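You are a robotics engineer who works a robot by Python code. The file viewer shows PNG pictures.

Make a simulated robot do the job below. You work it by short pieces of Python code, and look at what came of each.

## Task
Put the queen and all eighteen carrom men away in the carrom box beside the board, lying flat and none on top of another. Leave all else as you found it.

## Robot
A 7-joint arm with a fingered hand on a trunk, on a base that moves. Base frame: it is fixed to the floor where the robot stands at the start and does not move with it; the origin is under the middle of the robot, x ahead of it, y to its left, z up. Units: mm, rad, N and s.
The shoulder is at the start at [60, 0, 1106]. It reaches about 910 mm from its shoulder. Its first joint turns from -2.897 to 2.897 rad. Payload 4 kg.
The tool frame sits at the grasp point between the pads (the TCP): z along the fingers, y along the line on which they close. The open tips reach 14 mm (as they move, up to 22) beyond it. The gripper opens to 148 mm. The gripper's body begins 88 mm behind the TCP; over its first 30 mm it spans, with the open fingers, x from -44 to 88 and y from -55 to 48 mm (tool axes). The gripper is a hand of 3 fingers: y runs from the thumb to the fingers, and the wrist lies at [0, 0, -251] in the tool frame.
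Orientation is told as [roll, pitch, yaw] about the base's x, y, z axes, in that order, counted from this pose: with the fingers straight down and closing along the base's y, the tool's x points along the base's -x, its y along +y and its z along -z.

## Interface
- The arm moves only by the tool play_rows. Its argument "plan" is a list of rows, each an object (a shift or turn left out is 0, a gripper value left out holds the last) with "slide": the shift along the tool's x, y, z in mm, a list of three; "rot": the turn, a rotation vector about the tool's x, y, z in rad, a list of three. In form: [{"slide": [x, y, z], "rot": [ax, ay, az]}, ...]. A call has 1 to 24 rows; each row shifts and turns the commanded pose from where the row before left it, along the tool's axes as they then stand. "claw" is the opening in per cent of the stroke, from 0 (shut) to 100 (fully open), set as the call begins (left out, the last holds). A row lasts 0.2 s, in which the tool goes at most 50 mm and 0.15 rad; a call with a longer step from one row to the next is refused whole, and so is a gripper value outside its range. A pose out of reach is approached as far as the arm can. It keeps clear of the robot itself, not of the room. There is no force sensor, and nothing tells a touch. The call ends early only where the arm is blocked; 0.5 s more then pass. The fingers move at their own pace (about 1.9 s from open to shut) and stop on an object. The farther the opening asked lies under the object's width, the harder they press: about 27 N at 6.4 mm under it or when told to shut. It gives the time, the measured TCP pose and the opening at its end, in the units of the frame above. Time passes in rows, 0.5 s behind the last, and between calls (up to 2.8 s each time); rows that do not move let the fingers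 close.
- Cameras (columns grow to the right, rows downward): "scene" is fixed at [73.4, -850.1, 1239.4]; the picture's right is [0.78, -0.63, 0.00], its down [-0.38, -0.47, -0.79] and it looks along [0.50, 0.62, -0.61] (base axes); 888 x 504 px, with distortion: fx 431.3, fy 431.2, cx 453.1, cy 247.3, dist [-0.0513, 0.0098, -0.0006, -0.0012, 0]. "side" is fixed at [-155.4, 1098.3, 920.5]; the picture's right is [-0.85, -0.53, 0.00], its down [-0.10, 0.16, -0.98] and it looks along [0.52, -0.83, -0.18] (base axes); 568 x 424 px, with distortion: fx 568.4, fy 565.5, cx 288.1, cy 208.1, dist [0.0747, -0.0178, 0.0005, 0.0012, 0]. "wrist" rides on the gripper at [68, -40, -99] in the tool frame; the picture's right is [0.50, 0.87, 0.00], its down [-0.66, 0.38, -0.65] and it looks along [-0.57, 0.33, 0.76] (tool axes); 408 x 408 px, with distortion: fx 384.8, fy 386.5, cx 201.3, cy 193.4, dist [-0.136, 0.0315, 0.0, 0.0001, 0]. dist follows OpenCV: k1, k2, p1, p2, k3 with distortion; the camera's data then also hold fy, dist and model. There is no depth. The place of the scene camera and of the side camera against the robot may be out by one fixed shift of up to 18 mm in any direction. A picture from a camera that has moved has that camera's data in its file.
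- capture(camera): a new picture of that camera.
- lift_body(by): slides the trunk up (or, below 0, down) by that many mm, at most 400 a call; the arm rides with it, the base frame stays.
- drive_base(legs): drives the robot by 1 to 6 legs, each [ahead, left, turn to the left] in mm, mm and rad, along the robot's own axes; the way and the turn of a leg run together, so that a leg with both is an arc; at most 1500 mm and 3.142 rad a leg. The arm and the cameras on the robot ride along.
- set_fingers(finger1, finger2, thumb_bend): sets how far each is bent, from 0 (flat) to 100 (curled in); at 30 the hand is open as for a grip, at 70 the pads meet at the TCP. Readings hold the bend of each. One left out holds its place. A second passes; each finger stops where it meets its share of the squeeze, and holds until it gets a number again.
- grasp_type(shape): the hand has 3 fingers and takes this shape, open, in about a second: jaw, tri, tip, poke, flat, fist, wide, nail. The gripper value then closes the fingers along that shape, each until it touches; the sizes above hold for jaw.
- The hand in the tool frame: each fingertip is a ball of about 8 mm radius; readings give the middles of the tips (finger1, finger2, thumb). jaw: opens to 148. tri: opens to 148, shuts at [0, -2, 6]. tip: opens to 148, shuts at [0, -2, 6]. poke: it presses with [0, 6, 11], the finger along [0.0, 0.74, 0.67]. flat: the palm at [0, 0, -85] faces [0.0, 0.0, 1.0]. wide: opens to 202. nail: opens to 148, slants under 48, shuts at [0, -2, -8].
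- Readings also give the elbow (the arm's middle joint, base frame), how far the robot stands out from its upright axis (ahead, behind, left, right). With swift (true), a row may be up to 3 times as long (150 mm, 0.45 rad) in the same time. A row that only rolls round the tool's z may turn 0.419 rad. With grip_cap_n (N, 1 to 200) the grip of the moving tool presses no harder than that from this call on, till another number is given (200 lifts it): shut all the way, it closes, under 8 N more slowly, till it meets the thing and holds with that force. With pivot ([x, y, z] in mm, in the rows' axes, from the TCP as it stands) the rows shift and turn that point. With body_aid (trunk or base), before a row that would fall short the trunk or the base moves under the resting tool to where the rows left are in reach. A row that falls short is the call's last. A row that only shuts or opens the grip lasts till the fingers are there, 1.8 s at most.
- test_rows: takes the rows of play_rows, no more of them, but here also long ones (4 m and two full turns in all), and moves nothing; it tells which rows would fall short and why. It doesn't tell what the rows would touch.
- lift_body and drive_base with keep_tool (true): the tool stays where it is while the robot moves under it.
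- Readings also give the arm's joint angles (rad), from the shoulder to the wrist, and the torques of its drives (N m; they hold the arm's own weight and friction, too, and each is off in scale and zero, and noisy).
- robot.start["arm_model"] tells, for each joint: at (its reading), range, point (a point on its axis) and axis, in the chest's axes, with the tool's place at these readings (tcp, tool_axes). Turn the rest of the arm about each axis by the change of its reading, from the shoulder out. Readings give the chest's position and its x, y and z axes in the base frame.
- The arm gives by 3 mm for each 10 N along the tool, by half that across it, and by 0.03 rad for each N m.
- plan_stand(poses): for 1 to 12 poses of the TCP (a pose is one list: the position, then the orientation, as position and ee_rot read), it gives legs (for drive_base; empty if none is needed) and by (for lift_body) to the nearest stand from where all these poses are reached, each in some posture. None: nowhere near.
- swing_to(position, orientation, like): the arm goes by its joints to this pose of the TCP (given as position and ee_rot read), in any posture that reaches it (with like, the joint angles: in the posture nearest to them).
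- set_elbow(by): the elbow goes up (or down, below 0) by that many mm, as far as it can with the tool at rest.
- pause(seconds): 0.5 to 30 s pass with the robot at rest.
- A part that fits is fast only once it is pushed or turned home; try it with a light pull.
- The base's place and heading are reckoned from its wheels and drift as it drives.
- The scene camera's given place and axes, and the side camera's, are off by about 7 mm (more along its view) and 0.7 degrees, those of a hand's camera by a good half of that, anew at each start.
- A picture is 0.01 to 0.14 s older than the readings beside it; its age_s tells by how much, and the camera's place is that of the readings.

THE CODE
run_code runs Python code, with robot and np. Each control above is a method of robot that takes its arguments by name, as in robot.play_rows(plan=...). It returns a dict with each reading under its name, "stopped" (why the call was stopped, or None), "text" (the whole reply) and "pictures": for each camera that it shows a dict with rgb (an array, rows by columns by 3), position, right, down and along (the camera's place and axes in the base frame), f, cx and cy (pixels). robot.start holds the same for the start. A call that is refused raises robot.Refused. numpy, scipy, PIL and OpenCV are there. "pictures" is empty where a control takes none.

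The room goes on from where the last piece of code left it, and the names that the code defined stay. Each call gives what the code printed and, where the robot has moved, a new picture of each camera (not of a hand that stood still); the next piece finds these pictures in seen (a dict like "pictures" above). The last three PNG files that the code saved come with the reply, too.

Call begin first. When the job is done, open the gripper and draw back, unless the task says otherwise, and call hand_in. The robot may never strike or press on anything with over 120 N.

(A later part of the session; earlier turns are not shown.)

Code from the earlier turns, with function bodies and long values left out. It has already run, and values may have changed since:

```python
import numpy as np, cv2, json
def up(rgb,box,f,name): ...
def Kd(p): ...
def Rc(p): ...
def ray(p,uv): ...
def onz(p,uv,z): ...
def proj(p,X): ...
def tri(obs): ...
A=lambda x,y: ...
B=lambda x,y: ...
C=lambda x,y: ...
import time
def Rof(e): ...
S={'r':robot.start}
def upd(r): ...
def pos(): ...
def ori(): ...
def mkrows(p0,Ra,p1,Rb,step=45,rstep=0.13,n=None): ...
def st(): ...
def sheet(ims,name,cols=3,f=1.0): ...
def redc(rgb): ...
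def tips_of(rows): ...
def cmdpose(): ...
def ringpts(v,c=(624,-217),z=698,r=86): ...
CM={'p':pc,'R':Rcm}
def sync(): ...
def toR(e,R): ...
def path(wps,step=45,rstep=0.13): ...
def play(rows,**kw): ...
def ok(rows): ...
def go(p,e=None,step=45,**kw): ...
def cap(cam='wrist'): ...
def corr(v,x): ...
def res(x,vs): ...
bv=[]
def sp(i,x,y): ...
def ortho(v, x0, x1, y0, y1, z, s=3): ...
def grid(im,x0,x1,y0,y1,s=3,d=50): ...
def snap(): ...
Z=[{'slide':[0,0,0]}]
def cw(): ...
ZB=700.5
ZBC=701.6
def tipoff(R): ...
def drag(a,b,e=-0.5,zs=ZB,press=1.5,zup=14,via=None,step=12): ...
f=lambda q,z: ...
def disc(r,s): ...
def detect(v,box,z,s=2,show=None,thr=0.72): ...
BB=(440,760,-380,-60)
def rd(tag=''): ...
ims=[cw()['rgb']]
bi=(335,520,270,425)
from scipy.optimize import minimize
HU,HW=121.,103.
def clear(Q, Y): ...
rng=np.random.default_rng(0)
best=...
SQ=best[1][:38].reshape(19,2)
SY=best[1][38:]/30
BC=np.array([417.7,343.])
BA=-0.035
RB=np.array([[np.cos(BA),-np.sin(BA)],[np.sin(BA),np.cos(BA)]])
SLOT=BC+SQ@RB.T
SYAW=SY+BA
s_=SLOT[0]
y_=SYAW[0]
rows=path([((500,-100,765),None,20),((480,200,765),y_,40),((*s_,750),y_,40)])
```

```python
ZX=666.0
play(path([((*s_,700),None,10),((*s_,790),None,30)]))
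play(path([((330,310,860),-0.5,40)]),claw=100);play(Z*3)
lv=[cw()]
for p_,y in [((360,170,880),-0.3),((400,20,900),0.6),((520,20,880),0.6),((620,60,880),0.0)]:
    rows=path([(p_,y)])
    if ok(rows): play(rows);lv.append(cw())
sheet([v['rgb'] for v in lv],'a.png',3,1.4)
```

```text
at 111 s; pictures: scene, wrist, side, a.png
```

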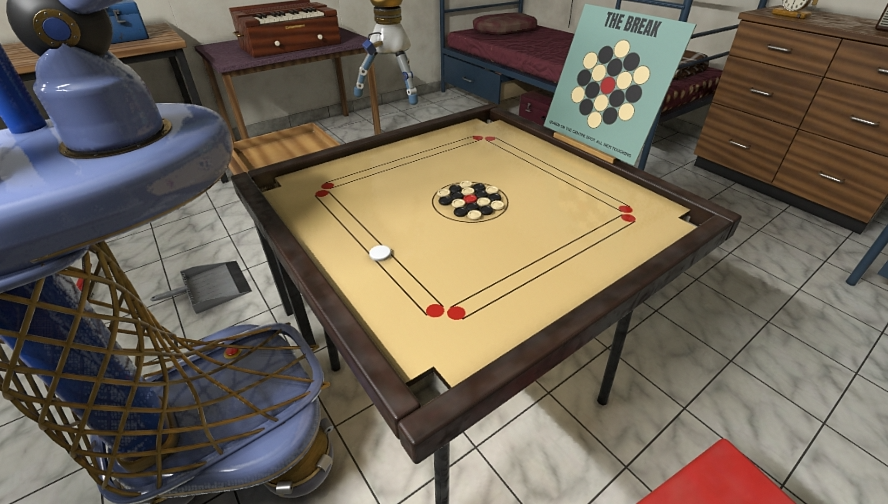

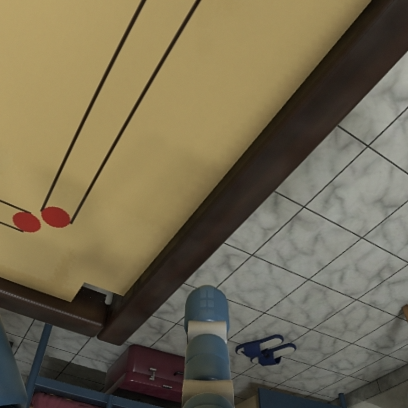

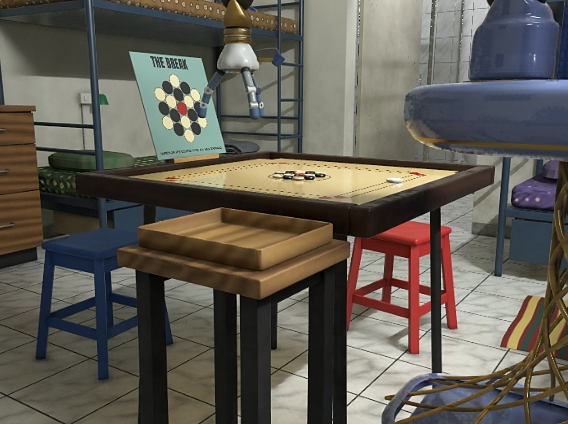

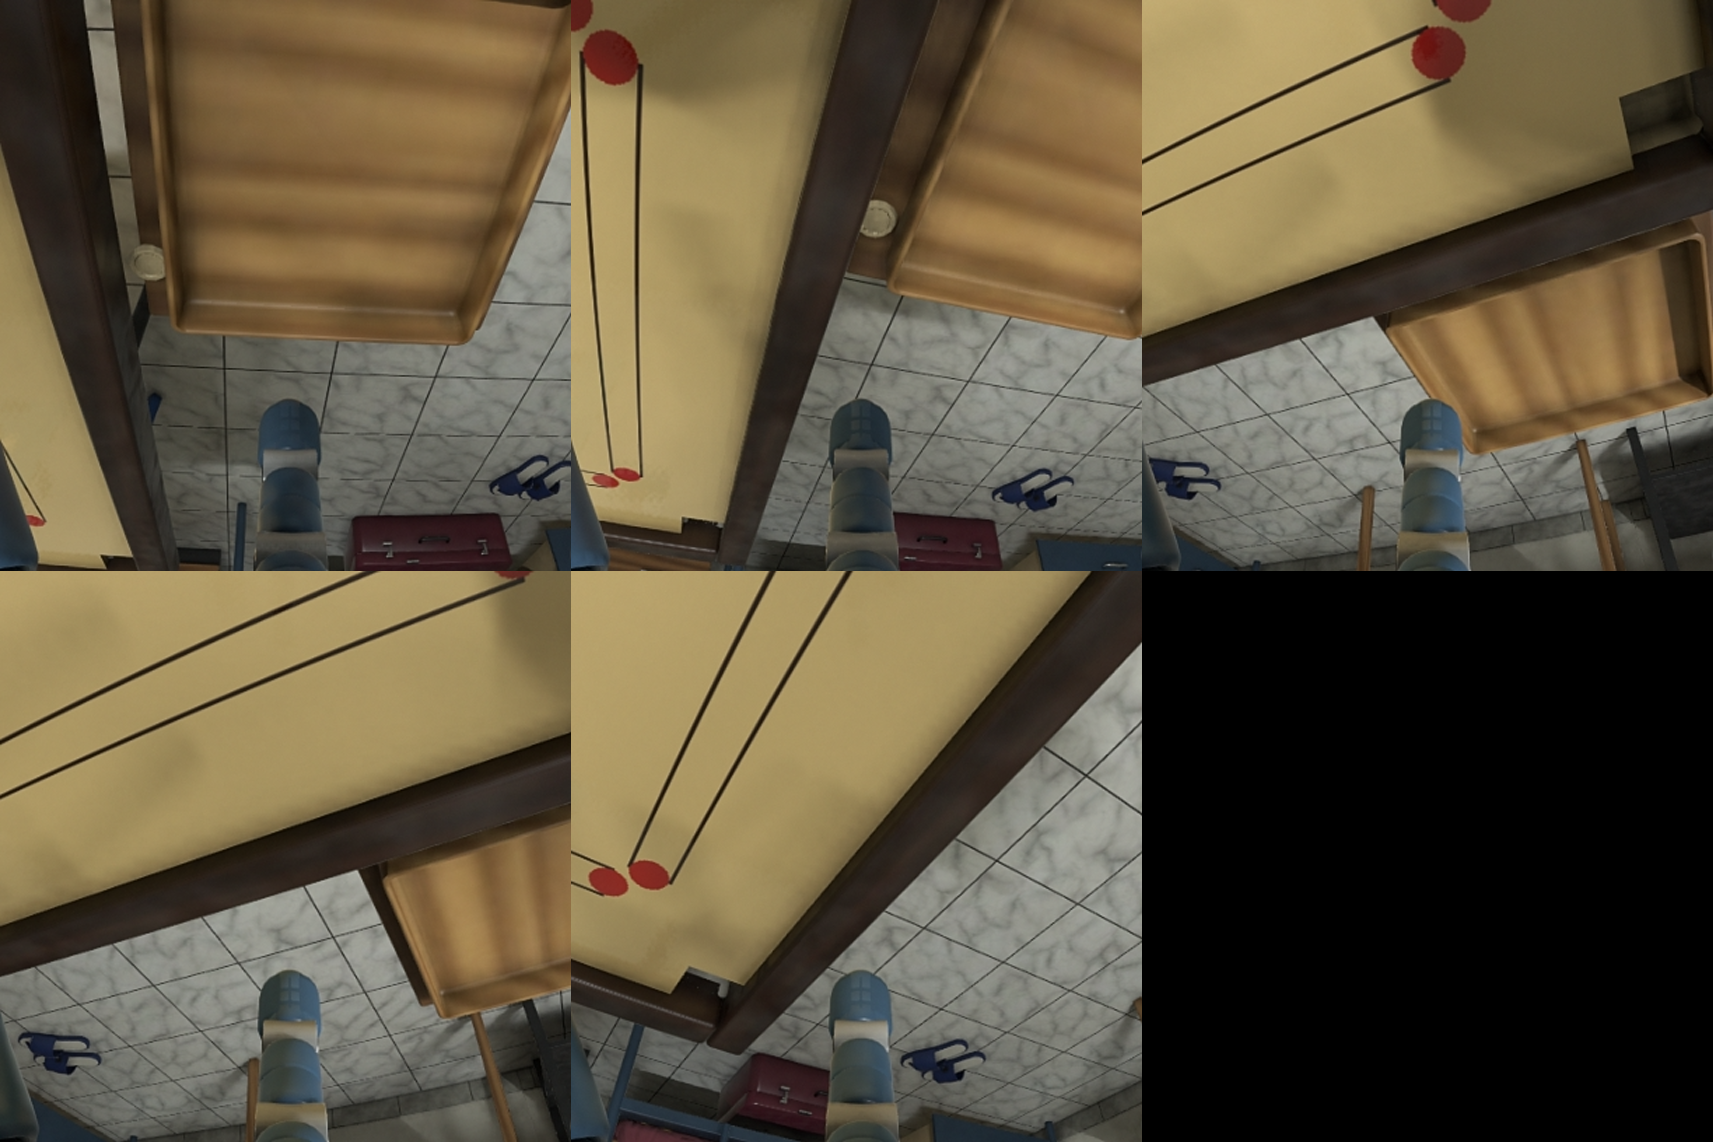

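```python
gv=[]
for p_,y in [((470,208,800),-0.52),((520,208,775),-0.52),((520,250,790),-1.3),((560,260,790),-2.1),((500,208,790),-3.66)]:
    rows=path([(p_,y)])
    if ok(rows): play(rows);gv.append(cw());st()
sheet([v['rgb'] for v in gv],'a.png',3,1.4)
gb=(440,580,140,280)
sheet([grid(ortho(v,*gb,666,4),*gb,4,20) for v in gv],'b.png',3)
```

```text
{'time': 112.7, 'position': [470.7, 206.7, 797.0], 'ee_rot': [0.003, 0.001, -0.526], 'finger_gap': 147.5, 'joint angles': [-0.281, 0.822, 0.237, 1.82, -0.339, 0.539, -0.307], 'joint torques': [-0.74, -16.58, 1.58, -4.93, 0.07, 0.09, 0.15], 'chest position': [-0.0, -0.6, 1104.9], 'robot x, y, heading': [1.7, -0.3, 0.001]}
{'time': 113.6, 'position': [521.6, 207.2, 775.3], 'ee_rot': [-0.004, 0.002, -0.519], 'finger_gap': 147.5, 'joint angles': [-0.251, 0.963, 0.241, 1.597, -0.344, 0.627, -0.375], 'joint torques': [-1.14, -18.68, 1.39, -4.51, -0.09, -0.05, 0.16], 'chest position': [-0.4, -0.2, 1104.9], 'robot x, y, heading': [1.7, -0.3, 0.001]}
{'time': 115.3, 'position': [517.6, 250.3, 789.3], 'ee_rot': [-0.002, 0.002, -1.301], 'finger_gap': 147.5, 'joint angles': [-0.449, 0.949, 0.07, 1.525, -0.087, 0.674, 0.29], 'joint torques': [-0.96, -18.41, 0.77, -5.37, 0.05, -0.04, 0.13], 'chest position': [-0.2, -0.1, 1104.9], 'robot x, y, heading': [1.7, -0.3, 0.001]}
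{'time': 117.0, 'position': [560.3, 257.9, 791.3], 'ee_rot': [-0.002, -0.002, -2.099], 'finger_gap': 147.5, 'joint angles': [-0.548, 1.042, -0.113, 1.319, 0.14, 0.792, 0.92], 'joint torques': [-0.98, -20.27, -0.84, -5.32, -0.05, -0.09, 0.1], 'chest position': [0.2, -0.2, 1104.9], 'robot x, y, heading': [1.7, -0.3, 0.001]}
{'time': 120.0, 'position': [497.9, 207.4, 790.1], 'ee_rot': [-0.002, -0.002, 2.618], 'finger_gap': 147.5, 'joint angles': [-0.761, 0.927, -0.433, 1.709, 0.599, 0.642, 2.086], 'joint torques': [-1.21, -17.44, -3.05, -4.52, -0.03, 0.0, 0.21], 'chest position': [-0.1, -0.2, 1104.9], 'robot x, y, heading': [1.7, -0.3, 0.001]}
at 120 s; pictures: scene, wrist, side, a.png, b.png
```

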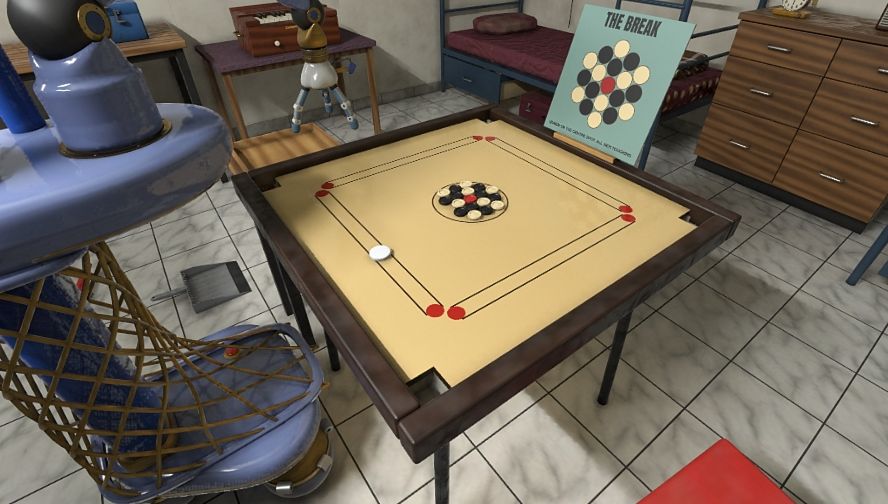

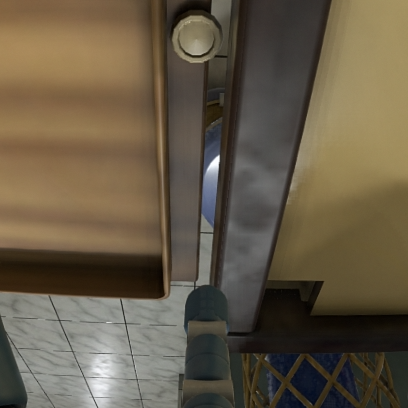

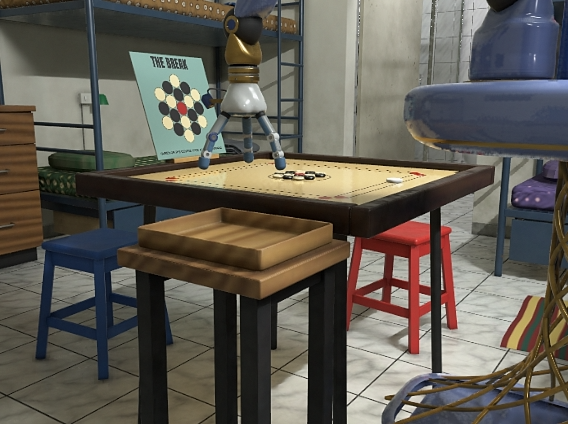

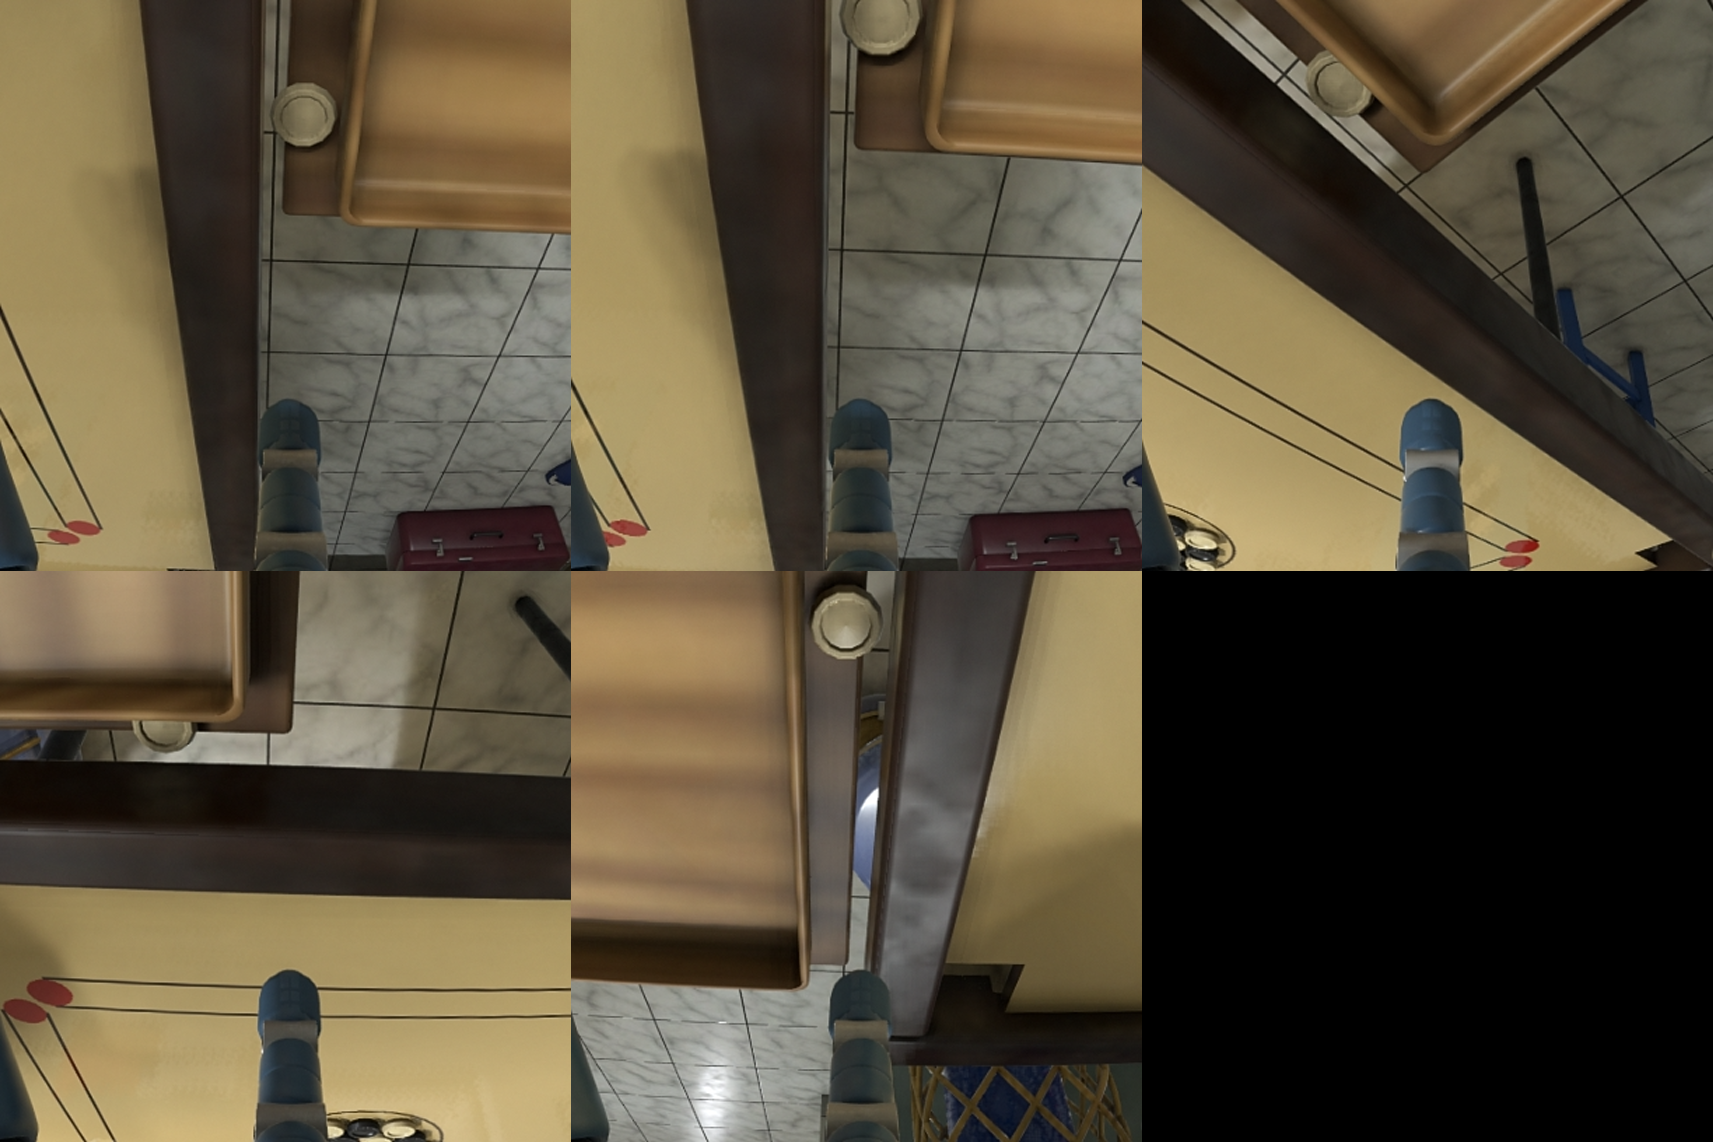

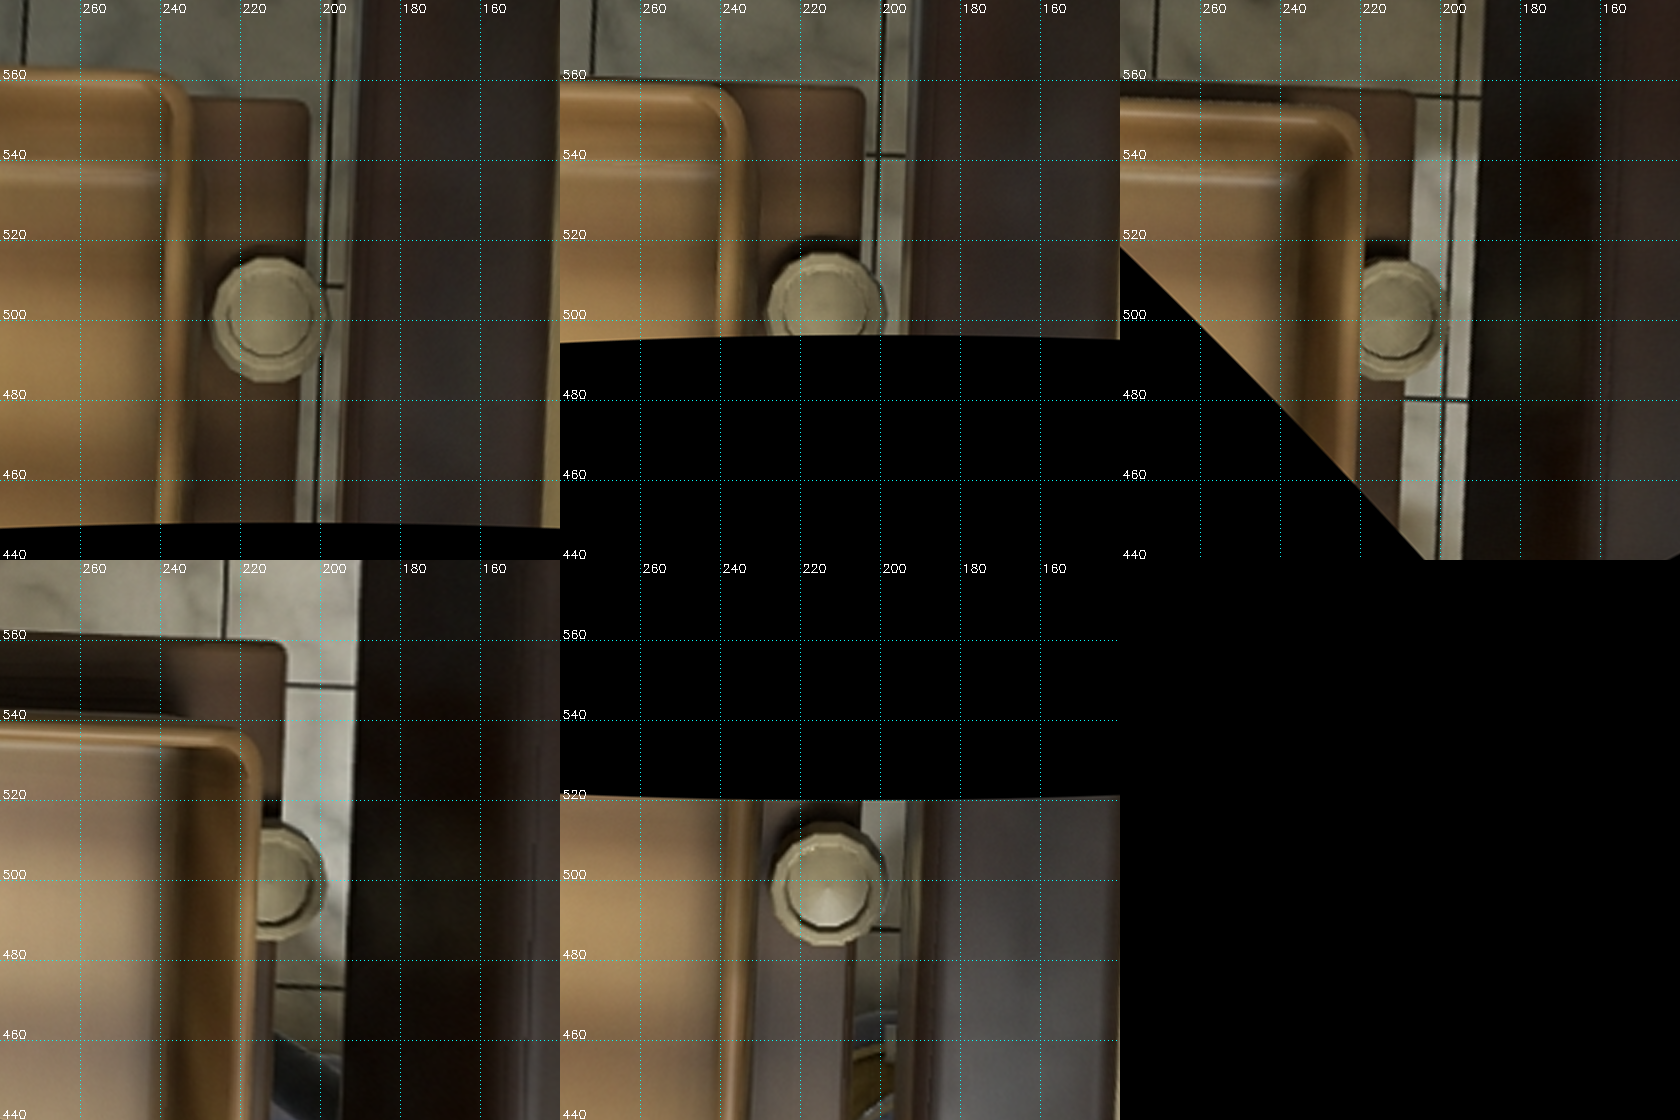

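```python
import inspect
_det=detect
def det(v,box,z,**k): return _det(v,box,z+1.5,**k)
YS=np.radians(np.arange(-60,60,5))
def gclear(q,others,rs=(28,36,44),rad=(8,7.5,4)):
    # best clearance and yaw for a three-finger grasp at q
    if len(others)==0: return np.full(len(YS),50.)
    ang=YS[:,None]+np.radians([30,150,270]);d=np.stack([np.cos(ang),np.sin(ang)],-1)
    c=np.full(len(YS),50.)
    for r_,a_ in zip(rs,rad):
        t=q+r_*d
        c=np.minimum(c,(np.linalg.norm(t[:,:,None]-others,axis=-1)-15-a_).min((1,2)))
    return c
def reach(Q): return np.hypot(Q[...,0]-60,Q[...,1])
def seqpick(Q,need=3.0):
    left=list(range(len(Q)));order=[]
    while left:
        got=False
        for i in sorted(left,key=lambda i:reach(Q[i])):
            if reach(Q[i])>625: continue
            oth=Q[[j for j in left if j!=i]];near=oth[np.linalg.norm(oth-Q[i],axis=1)<80]
            if gclear(Q[i],near).max()>=need and (len(near)==0 or np.linalg.norm(near-Q[i],axis=1).min()>33):
                order.append(i);left.remove(i);got=True
        if not got:break
    return order
def simpush(Q,s,d,L,marks):
    B=len(s);X=np.repeat(Q[None],B,0).astype(np.float32);N=len(Q);eye=np.eye(N,dtype=np.float32)*1e3;out={}
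    for t in range(0,L+1,2):
        f=(s+d*t).astype(np.float32)[:,None]
        for it in range(4):
            e=X-f;n=np.linalg.norm(e,axis=2,keepdims=True);X=X+e/n*np.maximum(22.5-n,0)
            e=X[:,:,None]-X[:,None];n=np.sqrt((e*e).sum(-1))+eye
            X=X+0.6*(e*(np.maximum(30.2-n,0)/n)[...,None]).sum(2)
        if t in marks: out[t]=X.copy()
    return out
STR=np.array([366.,-259.])
def planpush(Q,B=160,marks=(40,70,100,130,160),seed=0):
    rng=np.random.default_rng(seed);s=[];d=[]
    while len(s)<B:
        q=Q[rng.integers(len(Q))];a=rng.uniform(0,2*np.pi);p=q+rng.uniform(27,36)*np.array([np.cos(a),np.sin(a)])
        if np.linalg.norm(Q-p,axis=1).min()<26.5: continue
        b=a+np.pi+rng.normal(0,0.5);s.append(p);d.append([np.cos(b),np.sin(b)])
    s=np.array(s);d=np.array(d);o=simpush(Q,s,d,max(marks),marks);res=[]
    for L,XX in o.items():
        for k,X in enumerate(XX):
            if X[:,0].min()<470 or X[:,1].min()<-350 or X[:,1].max()>-40: continue
            pen=np.maximum(reach(X)-620,0).sum()/40
            dd=np.linalg.norm(X[:,None]-X,axis=2)[np.triu_indices(len(X),1)]
            res.append([-np.maximum(55-dd,0).sum()/80-pen-L/400,s[k],d[k],L,X])
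    res.sort(key=lambda r:-r[0]);res=res[:120]
    for r in res: r.append(len(seqpick(r[4].astype(float),4.5)));r[0]+=r[-1]
    res.sort(key=lambda r:-r[0]);return res[0]
rows=path([((500,150,830),-2.0),((490,-100,850),-0.5),((490,-210,850),-0.5)]);assert ok(rows);play(rows)
v=cw();D=det(v,BB,ZBC,show='a.png');Q=np.array([d[1:3] for d in D]);print(len(D),seqpick(Q))
t0=time.time();pl=planpush(Q);print(time.time()-t0,pl[:4],pl[5]);print(pl[4].round())
```

```text
18 []
1.3637804985046387 [np.float32(-11.938189), array([ 707.57073068, -190.67672075]), array([-0.99920186, -0.03994556]), 160] 2
[[ 606. -253.]
 [ 558. -174.]
 [ 575. -251.]
 [ 528. -187.]
 [ 621. -281.]
 [ 630. -146.]
 [ 663. -241.]
 [ 646. -216.]
 [ 683. -263.]
 [ 617. -224.]
 [ 586. -223.]
 [ 590. -278.]
 [ 636. -256.]
 [ 614. -172.]
 [ 656. -279.]
 [ 588. -157.]
 [ 691. -224.]
 [ 661. -166.]]
at 126 s; pictures: scene, wrist, side, a.png
```

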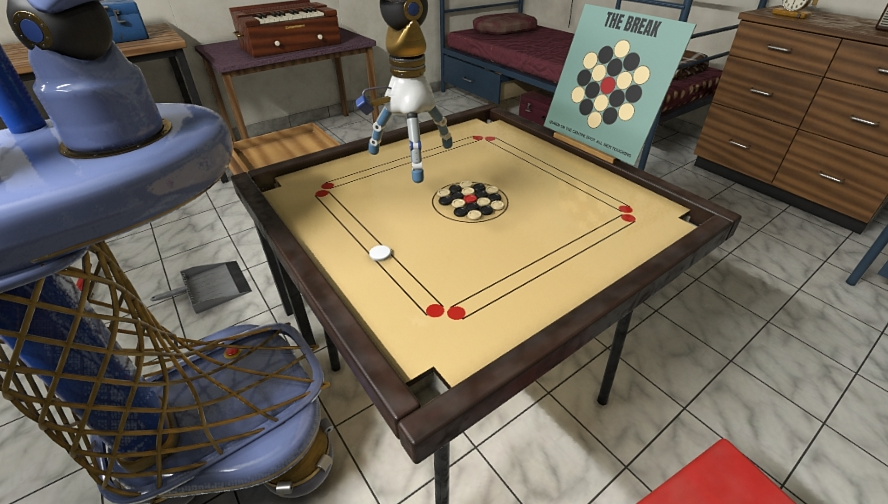

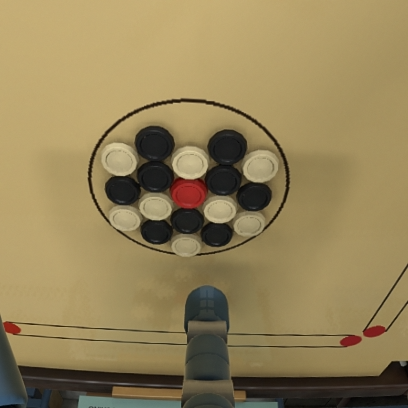

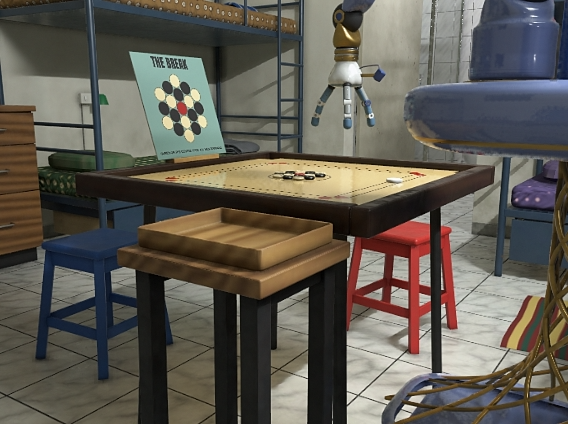

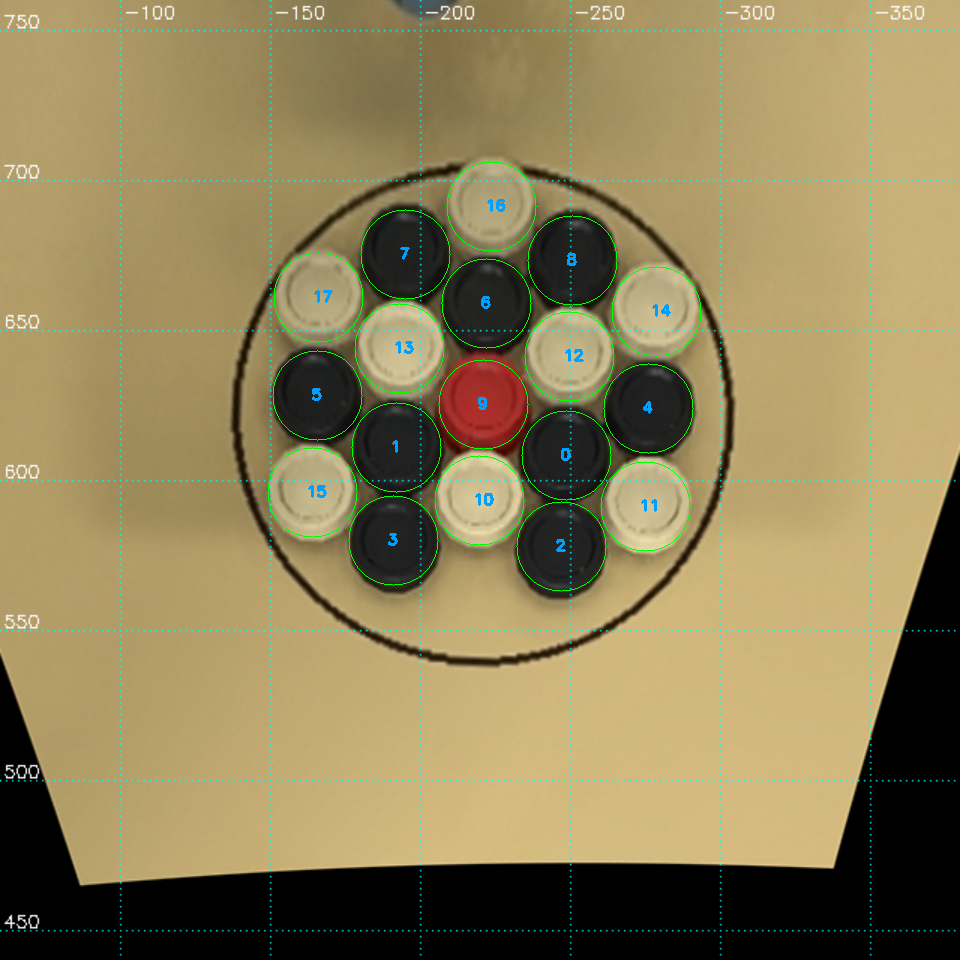

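```python
def pushR(s,e):
    far=max(reach(np.array(s)),reach(np.array(e)))
    return Rof([0,0 if far<615 else -min(0.45,0.15+(far-615)/250),0])
def push(s,e,zs=ZB,h=1.2,step=12,R=None):
    if S['r']['shape']!='poke': upd(robot.grasp_type(shape='poke'))
    R=pushR(s,e) if R is None else R;off=tipoff(R);zc=zs+8+h
    f=lambda q,z:np.array([q[0],q[1],z])-off
    rows=path([(f(s,zc+35),R),(f(s,zc+8),R,15),(f(s,zc),R,4)]);assert ok(rows);play(rows)
    rows=path([(f(e,zc),R,step)]);assert ok(rows);play(rows);rd('push end')
    d=np.array(e)-s;d=d/np.linalg.norm(d)
    play(path([(f(np.array(e)-3*d,zc+6),R,6),(f(np.array(e)-3*d,zc+40),R,20)]))
LOOK=((480,-205,880),-0.5)
def look(shape='nail',show='a.png',at=LOOK):
    rows=path([at]);assert ok(rows);play(rows)
    upd(robot.grasp_type(shape=shape));play(Z)
    v=cw();D=det(v,BB,ZBC,show=show);return D,np.array([d[1:3] for d in D])
push(pl[1],pl[1]+pl[2]*pl[3])
D,Q=look();print(len(D),seqpick(Q));print(Q.round())
```

```text
push end [542.7, -196.5, 714.9] 0.0 [[15.2, 10.0, -32.3], [-16.1, 8.9, -32.6], [-0.1, 0.0, 6.1]] -17.45 -3.77
18 [17]
[[ 607. -248.]
 [ 575. -248.]
 [ 594. -173.]
 [ 499. -189.]
 [ 622. -275.]
 [ 527. -183.]
 [ 620. -157.]
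 [ 672. -249.]
 [ 656. -221.]
 [ 621. -220.]
 [ 590. -274.]
 [ 588. -222.]
 [ 640. -248.]
 [ 562. -174.]
 [ 655. -277.]
 [ 689. -222.]
 [ 584. -145.]
 [ 653. -158.]]
at 138 s; pictures: scene, wrist, side, a.png
```

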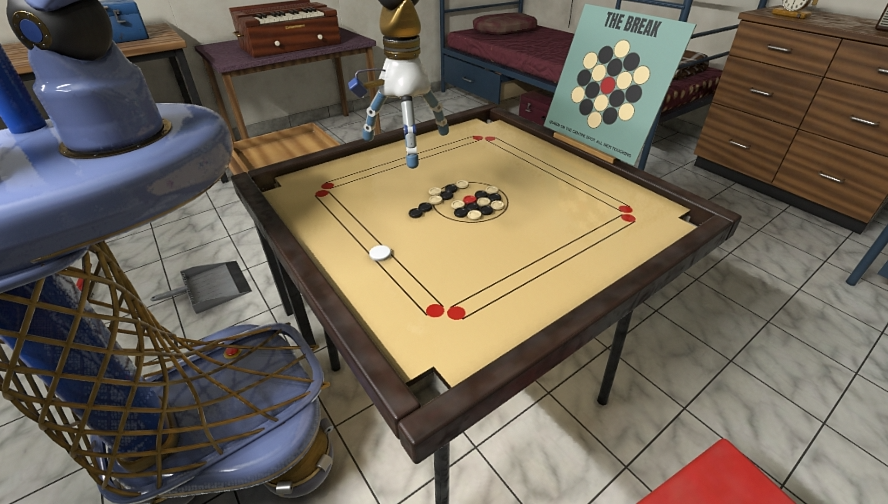

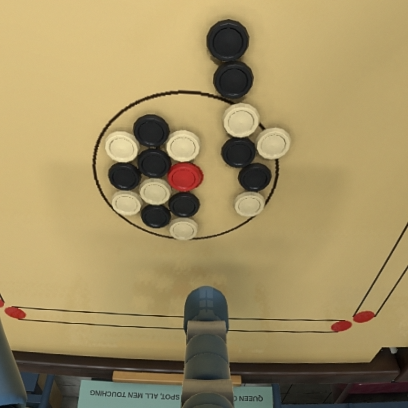

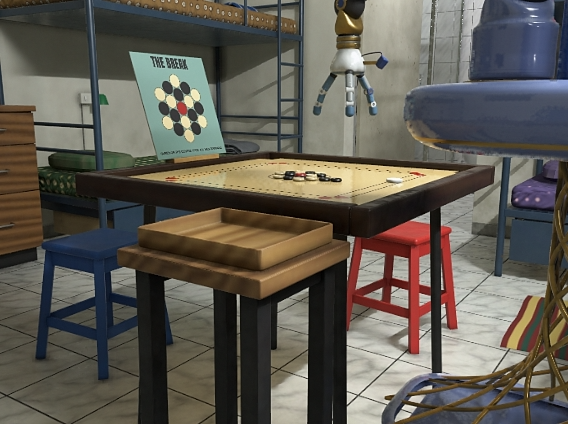

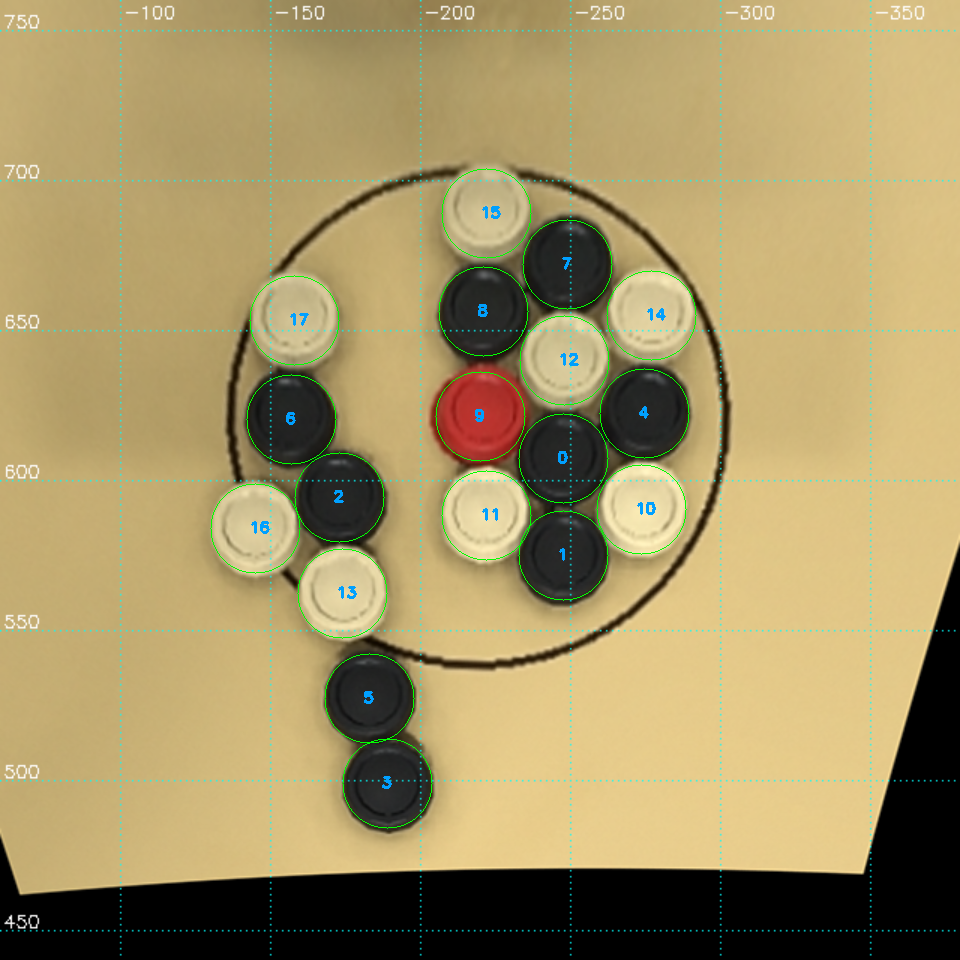

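```python
a=np.array([498.3,-189.]);ims=[]
play(path([((*a,750),0.73)]),claw=28);play(Z*4);ims.append(cw()['rgb']);rd()
play(path([((*a,712),None,15),((*a,705),None,4)]));v=cw();ims.append(v['rgb']);rd();print(v['tp'])
for z in (703,702,701,700,699,698):
    play(path([((*a,z),None)]));v=cw();rd(z);print(v['tp'].round(1))
    if v['tp'][2]-z>1.2 and S['r']['position'][2]-z>1.2: break
ims.append(v['rgb'])
sheet(ims,'a.png',3,1.4)
```

```text
[497.4, -188.3, 750.6] 41.4 [[25.8, 14.4, -7.4], [-24.5, 14.2, -8.5], [-0.1, -28.7, -8.1]] -18.1 -3.61
 [497.5, -189.8, 704.4] 41.4 [[25.8, 14.4, -7.4], [-24.5, 14.2, -8.5], [-0.1, -28.7, -8.1]] -19.03 -3.48
[ 496.97809483 -191.09328762  703.93574051]
703 [497.0, -189.9, 702.1] 41.4 [[25.8, 14.4, -7.4], [-24.5, 14.2, -8.5], [-0.1, -28.7, -8.1]] -18.34 -3.72
[ 496.9 -189.8  701.7]
702 [496.6, -189.5, 700.8] 41.4 [[25.8, 14.4, -7.4], [-24.5, 14.2, -8.5], [-0.1, -28.7, -8.1]] -18.25 -3.94
[ 495.3 -190.5  700.9]
701 [496.8, -190.0, 699.4] 41.4 [[25.8, 14.4, -7.4], [-24.5, 14.2, -8.5], [-0.1, -28.7, -8.1]] -18.77 -3.72
[ 496.5 -190.8  700.5]
700 [496.6, -190.0, 699.0] 41.6 [[25.8, 14.4, -7.4], [-24.5, 14.2, -8.5], [-0.1, -28.7, -8.1]] -17.22 -4.19
[ 496.3 -190.7  700. ]
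699 [497.7, -190.7, 699.9] 41.9 [[24.9, 13.1, -9.0], [-24.7, 14.6, -8.3], [-0.1, -28.7, -8.1]] -16.41 -2.97
[ 496.  -191.2  699.3]
698 [497.5, -190.4, 700.0] 41.6 [[24.9, 13.1, -9.0], [-24.8, 14.8, -8.1], [-0.1, -28.7, -8.1]] -15.65 -2.24
[ 495.8 -190.9  699.4]
at 145 s; pictures: scene, wrist, side, a.png
```

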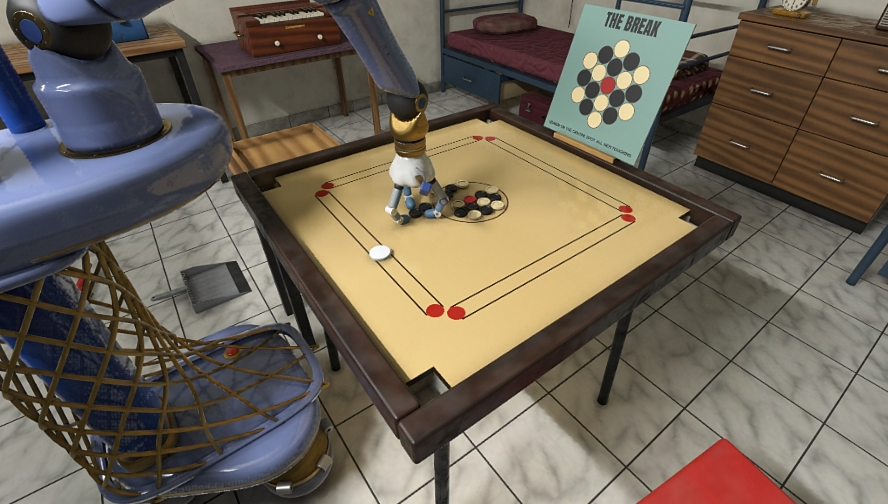

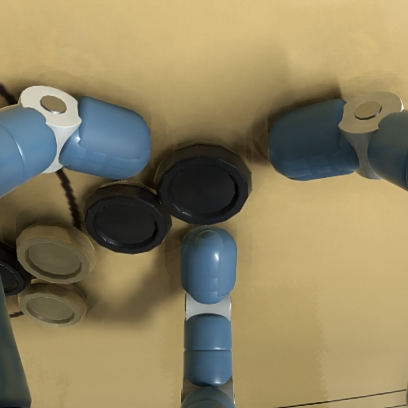

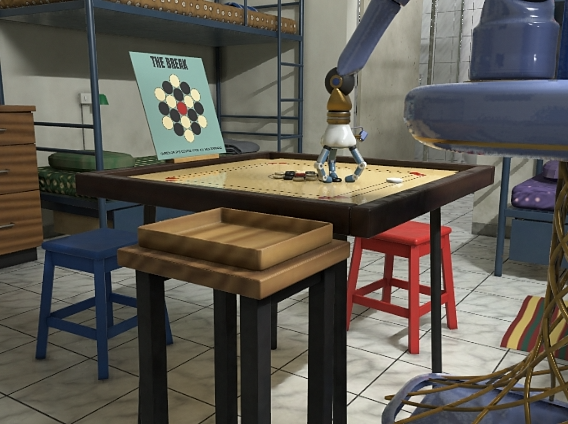

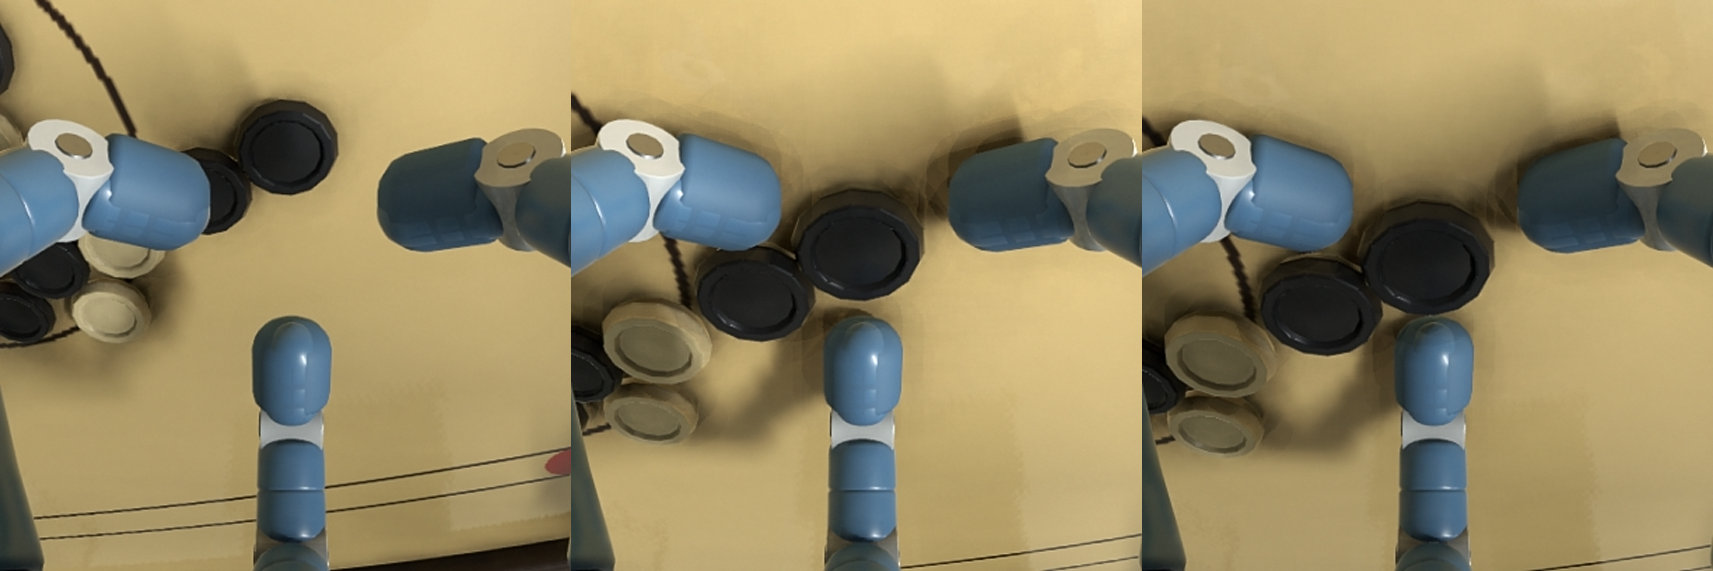

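```python
ims=[]
play(path([((*a,699),None)]))
play(Z,claw=0,grip_cap_n=5);play(Z);ims.append(cw()['rgb']);rd()
play(path([((*a,720),None,7)]));ims.append(cw()['rgb']);rd()
if S['r']['finger_gap']>20:
    play(path([((490,-100,716),None,30)]));ims.append(cw()['rgb']);rd()
    for k in range(3):
        play(path([((490,40,716),0.4,40),((490,-100,716),0.73,40)]*2));upd(robot.pause(seconds=3));ims.append(cw()['rgb']);rd()
        if S['r']['finger_gap']<20:break
sheet([i[100:260,130:290] for i in ims],'a.png',3,3)
print(CM['p']);sync();print(CM['p'])
```

```text
[496.1, -188.1, 699.1] 27.7 [[18.6, 11.0, -9.9], [-16.8, 10.0, -8.7], [0.3, -22.9, -8.9]] -18.47 -3.17
 [497.4, -189.3, 719.3] 27.4 [[18.7, 10.3, -9.4], [-16.8, 10.0, -8.7], [0.3, -22.9, -8.9]] -17.58 -4.11
 [488.6, -103.2, 715.6] 27.0 [[17.7, 10.0, -8.7], [-18.8, 9.4, -8.6], [-0.8, -22.6, -8.5]] -17.03 -3.49
 [488.9, -103.3, 716.0] 26.6 [[18.1, 10.7, -8.3], [-16.6, 8.9, -7.5], [0.3, -23.0, -9.0]] -17.2 -3.25
 [487.2, -98.3, 714.3] 26.3 [[18.8, 9.9, -7.8], [-16.6, 8.9, -7.5], [-0.2, -23.4, -7.9]] -17.24 -3.45
 [486.3, -101.7, 716.5] 26.5 [[17.8, 9.0, -8.5], [-16.6, 8.9, -7.5], [-0.2, -23.4, -7.9]] -17.16 -3.6
[ 490. -100.  716.]
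[ 488.36052058 -100.74827016  716.03249035]
at 169 s; pictures: scene, wrist, side, a.png
```

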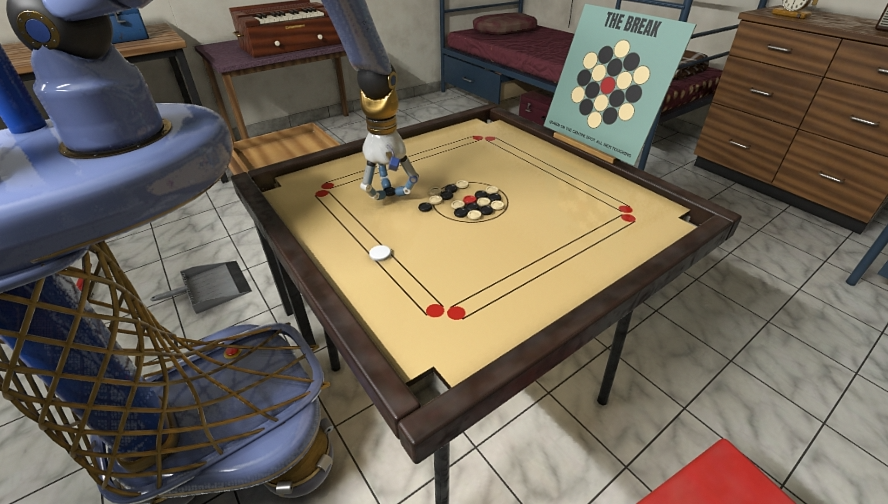

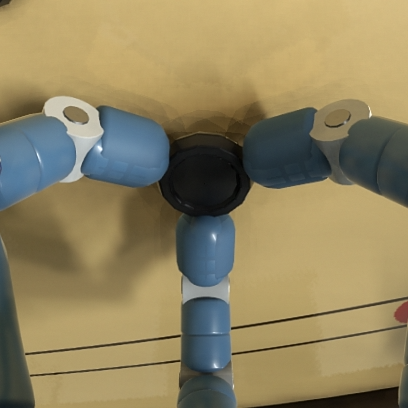

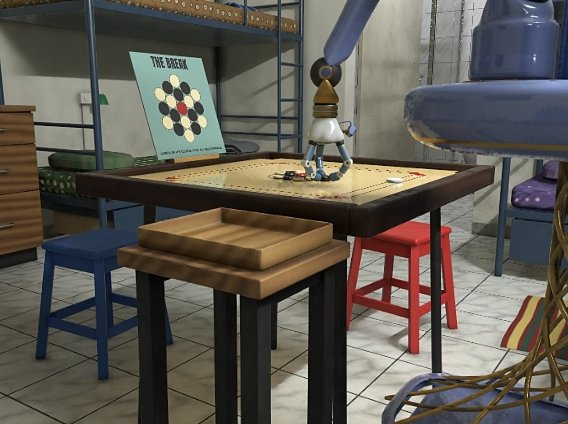

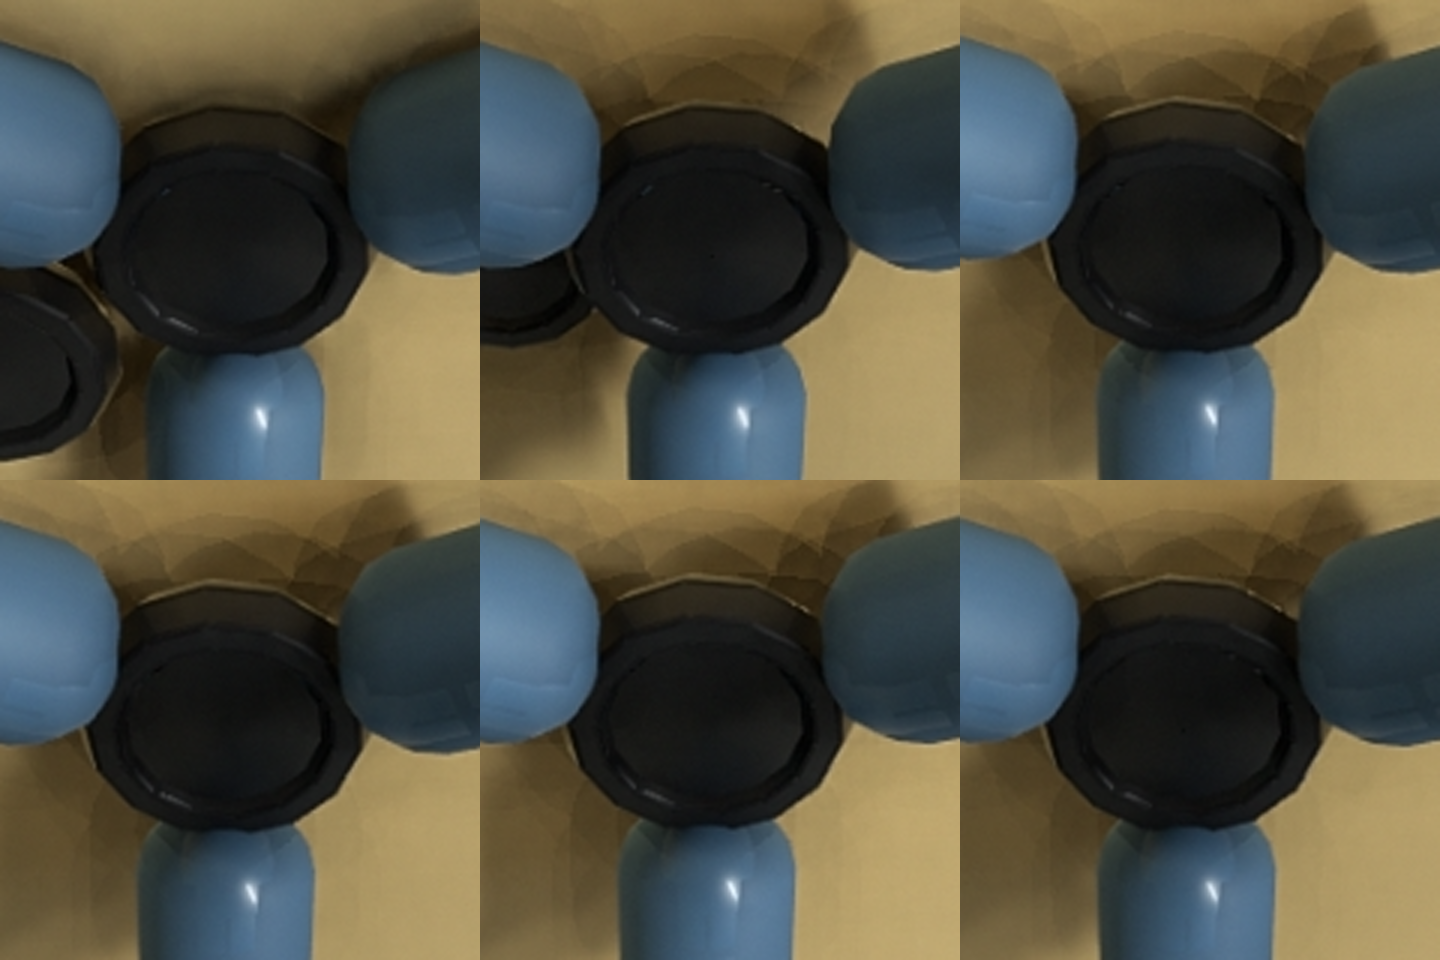

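```python
ims=[]
for k in range(6):
    play(path([((520,60,709),-0.3,48),((490,-90,709),0.73,48)]*1,rstep=0.14));upd(robot.pause(seconds=2));ims.append(cw()['rgb']);rd()
    if S['r']['finger_gap']<20:break
sheet([i[100:260,130:290] for i in ims],'a.png',3,3)
print(CM['p']);sync();print(CM['p'])
```

```text
[490.5, -90.9, 709.6] 26.6 [[18.4, 8.6, -9.2], [-16.6, 8.9, -7.5], [-0.2, -23.4, -7.9]] -17.18 -3.29
 [490.4, -85.3, 709.3] 26.0 [[17.6, 10.3, -9.0], [-17.3, 8.9, -8.2], [0.2, -22.0, -8.6]] -17.46 -2.98
 [490.3, -90.1, 709.6] 26.5 [[17.6, 10.3, -9.0], [-16.6, 9.3, -9.1], [0.2, -22.0, -8.6]] -17.63 -3.29
 [486.4, -89.5, 705.9] 26.5 [[17.6, 10.3, -9.0], [-17.0, 8.6, -8.2], [0.2, -22.0, -8.6]] -17.66 -3.4
 [490.9, -88.5, 707.8] 26.5 [[17.6, 10.3, -9.0], [-17.1, 8.3, -7.5], [0.2, -22.0, -8.6]] -17.43 -3.05
 [491.7, -89.4, 707.8] 26.5 [[17.6, 10.3, -9.0], [-16.8, 7.9, -9.2], [0.2, -22.0, -8.6]] -17.81 -3.41
[490. -90. 709.]
[490.40661265 -89.50619481 709.0657291 ]
at 203 s; pictures: scene, wrist, side, a.png
```

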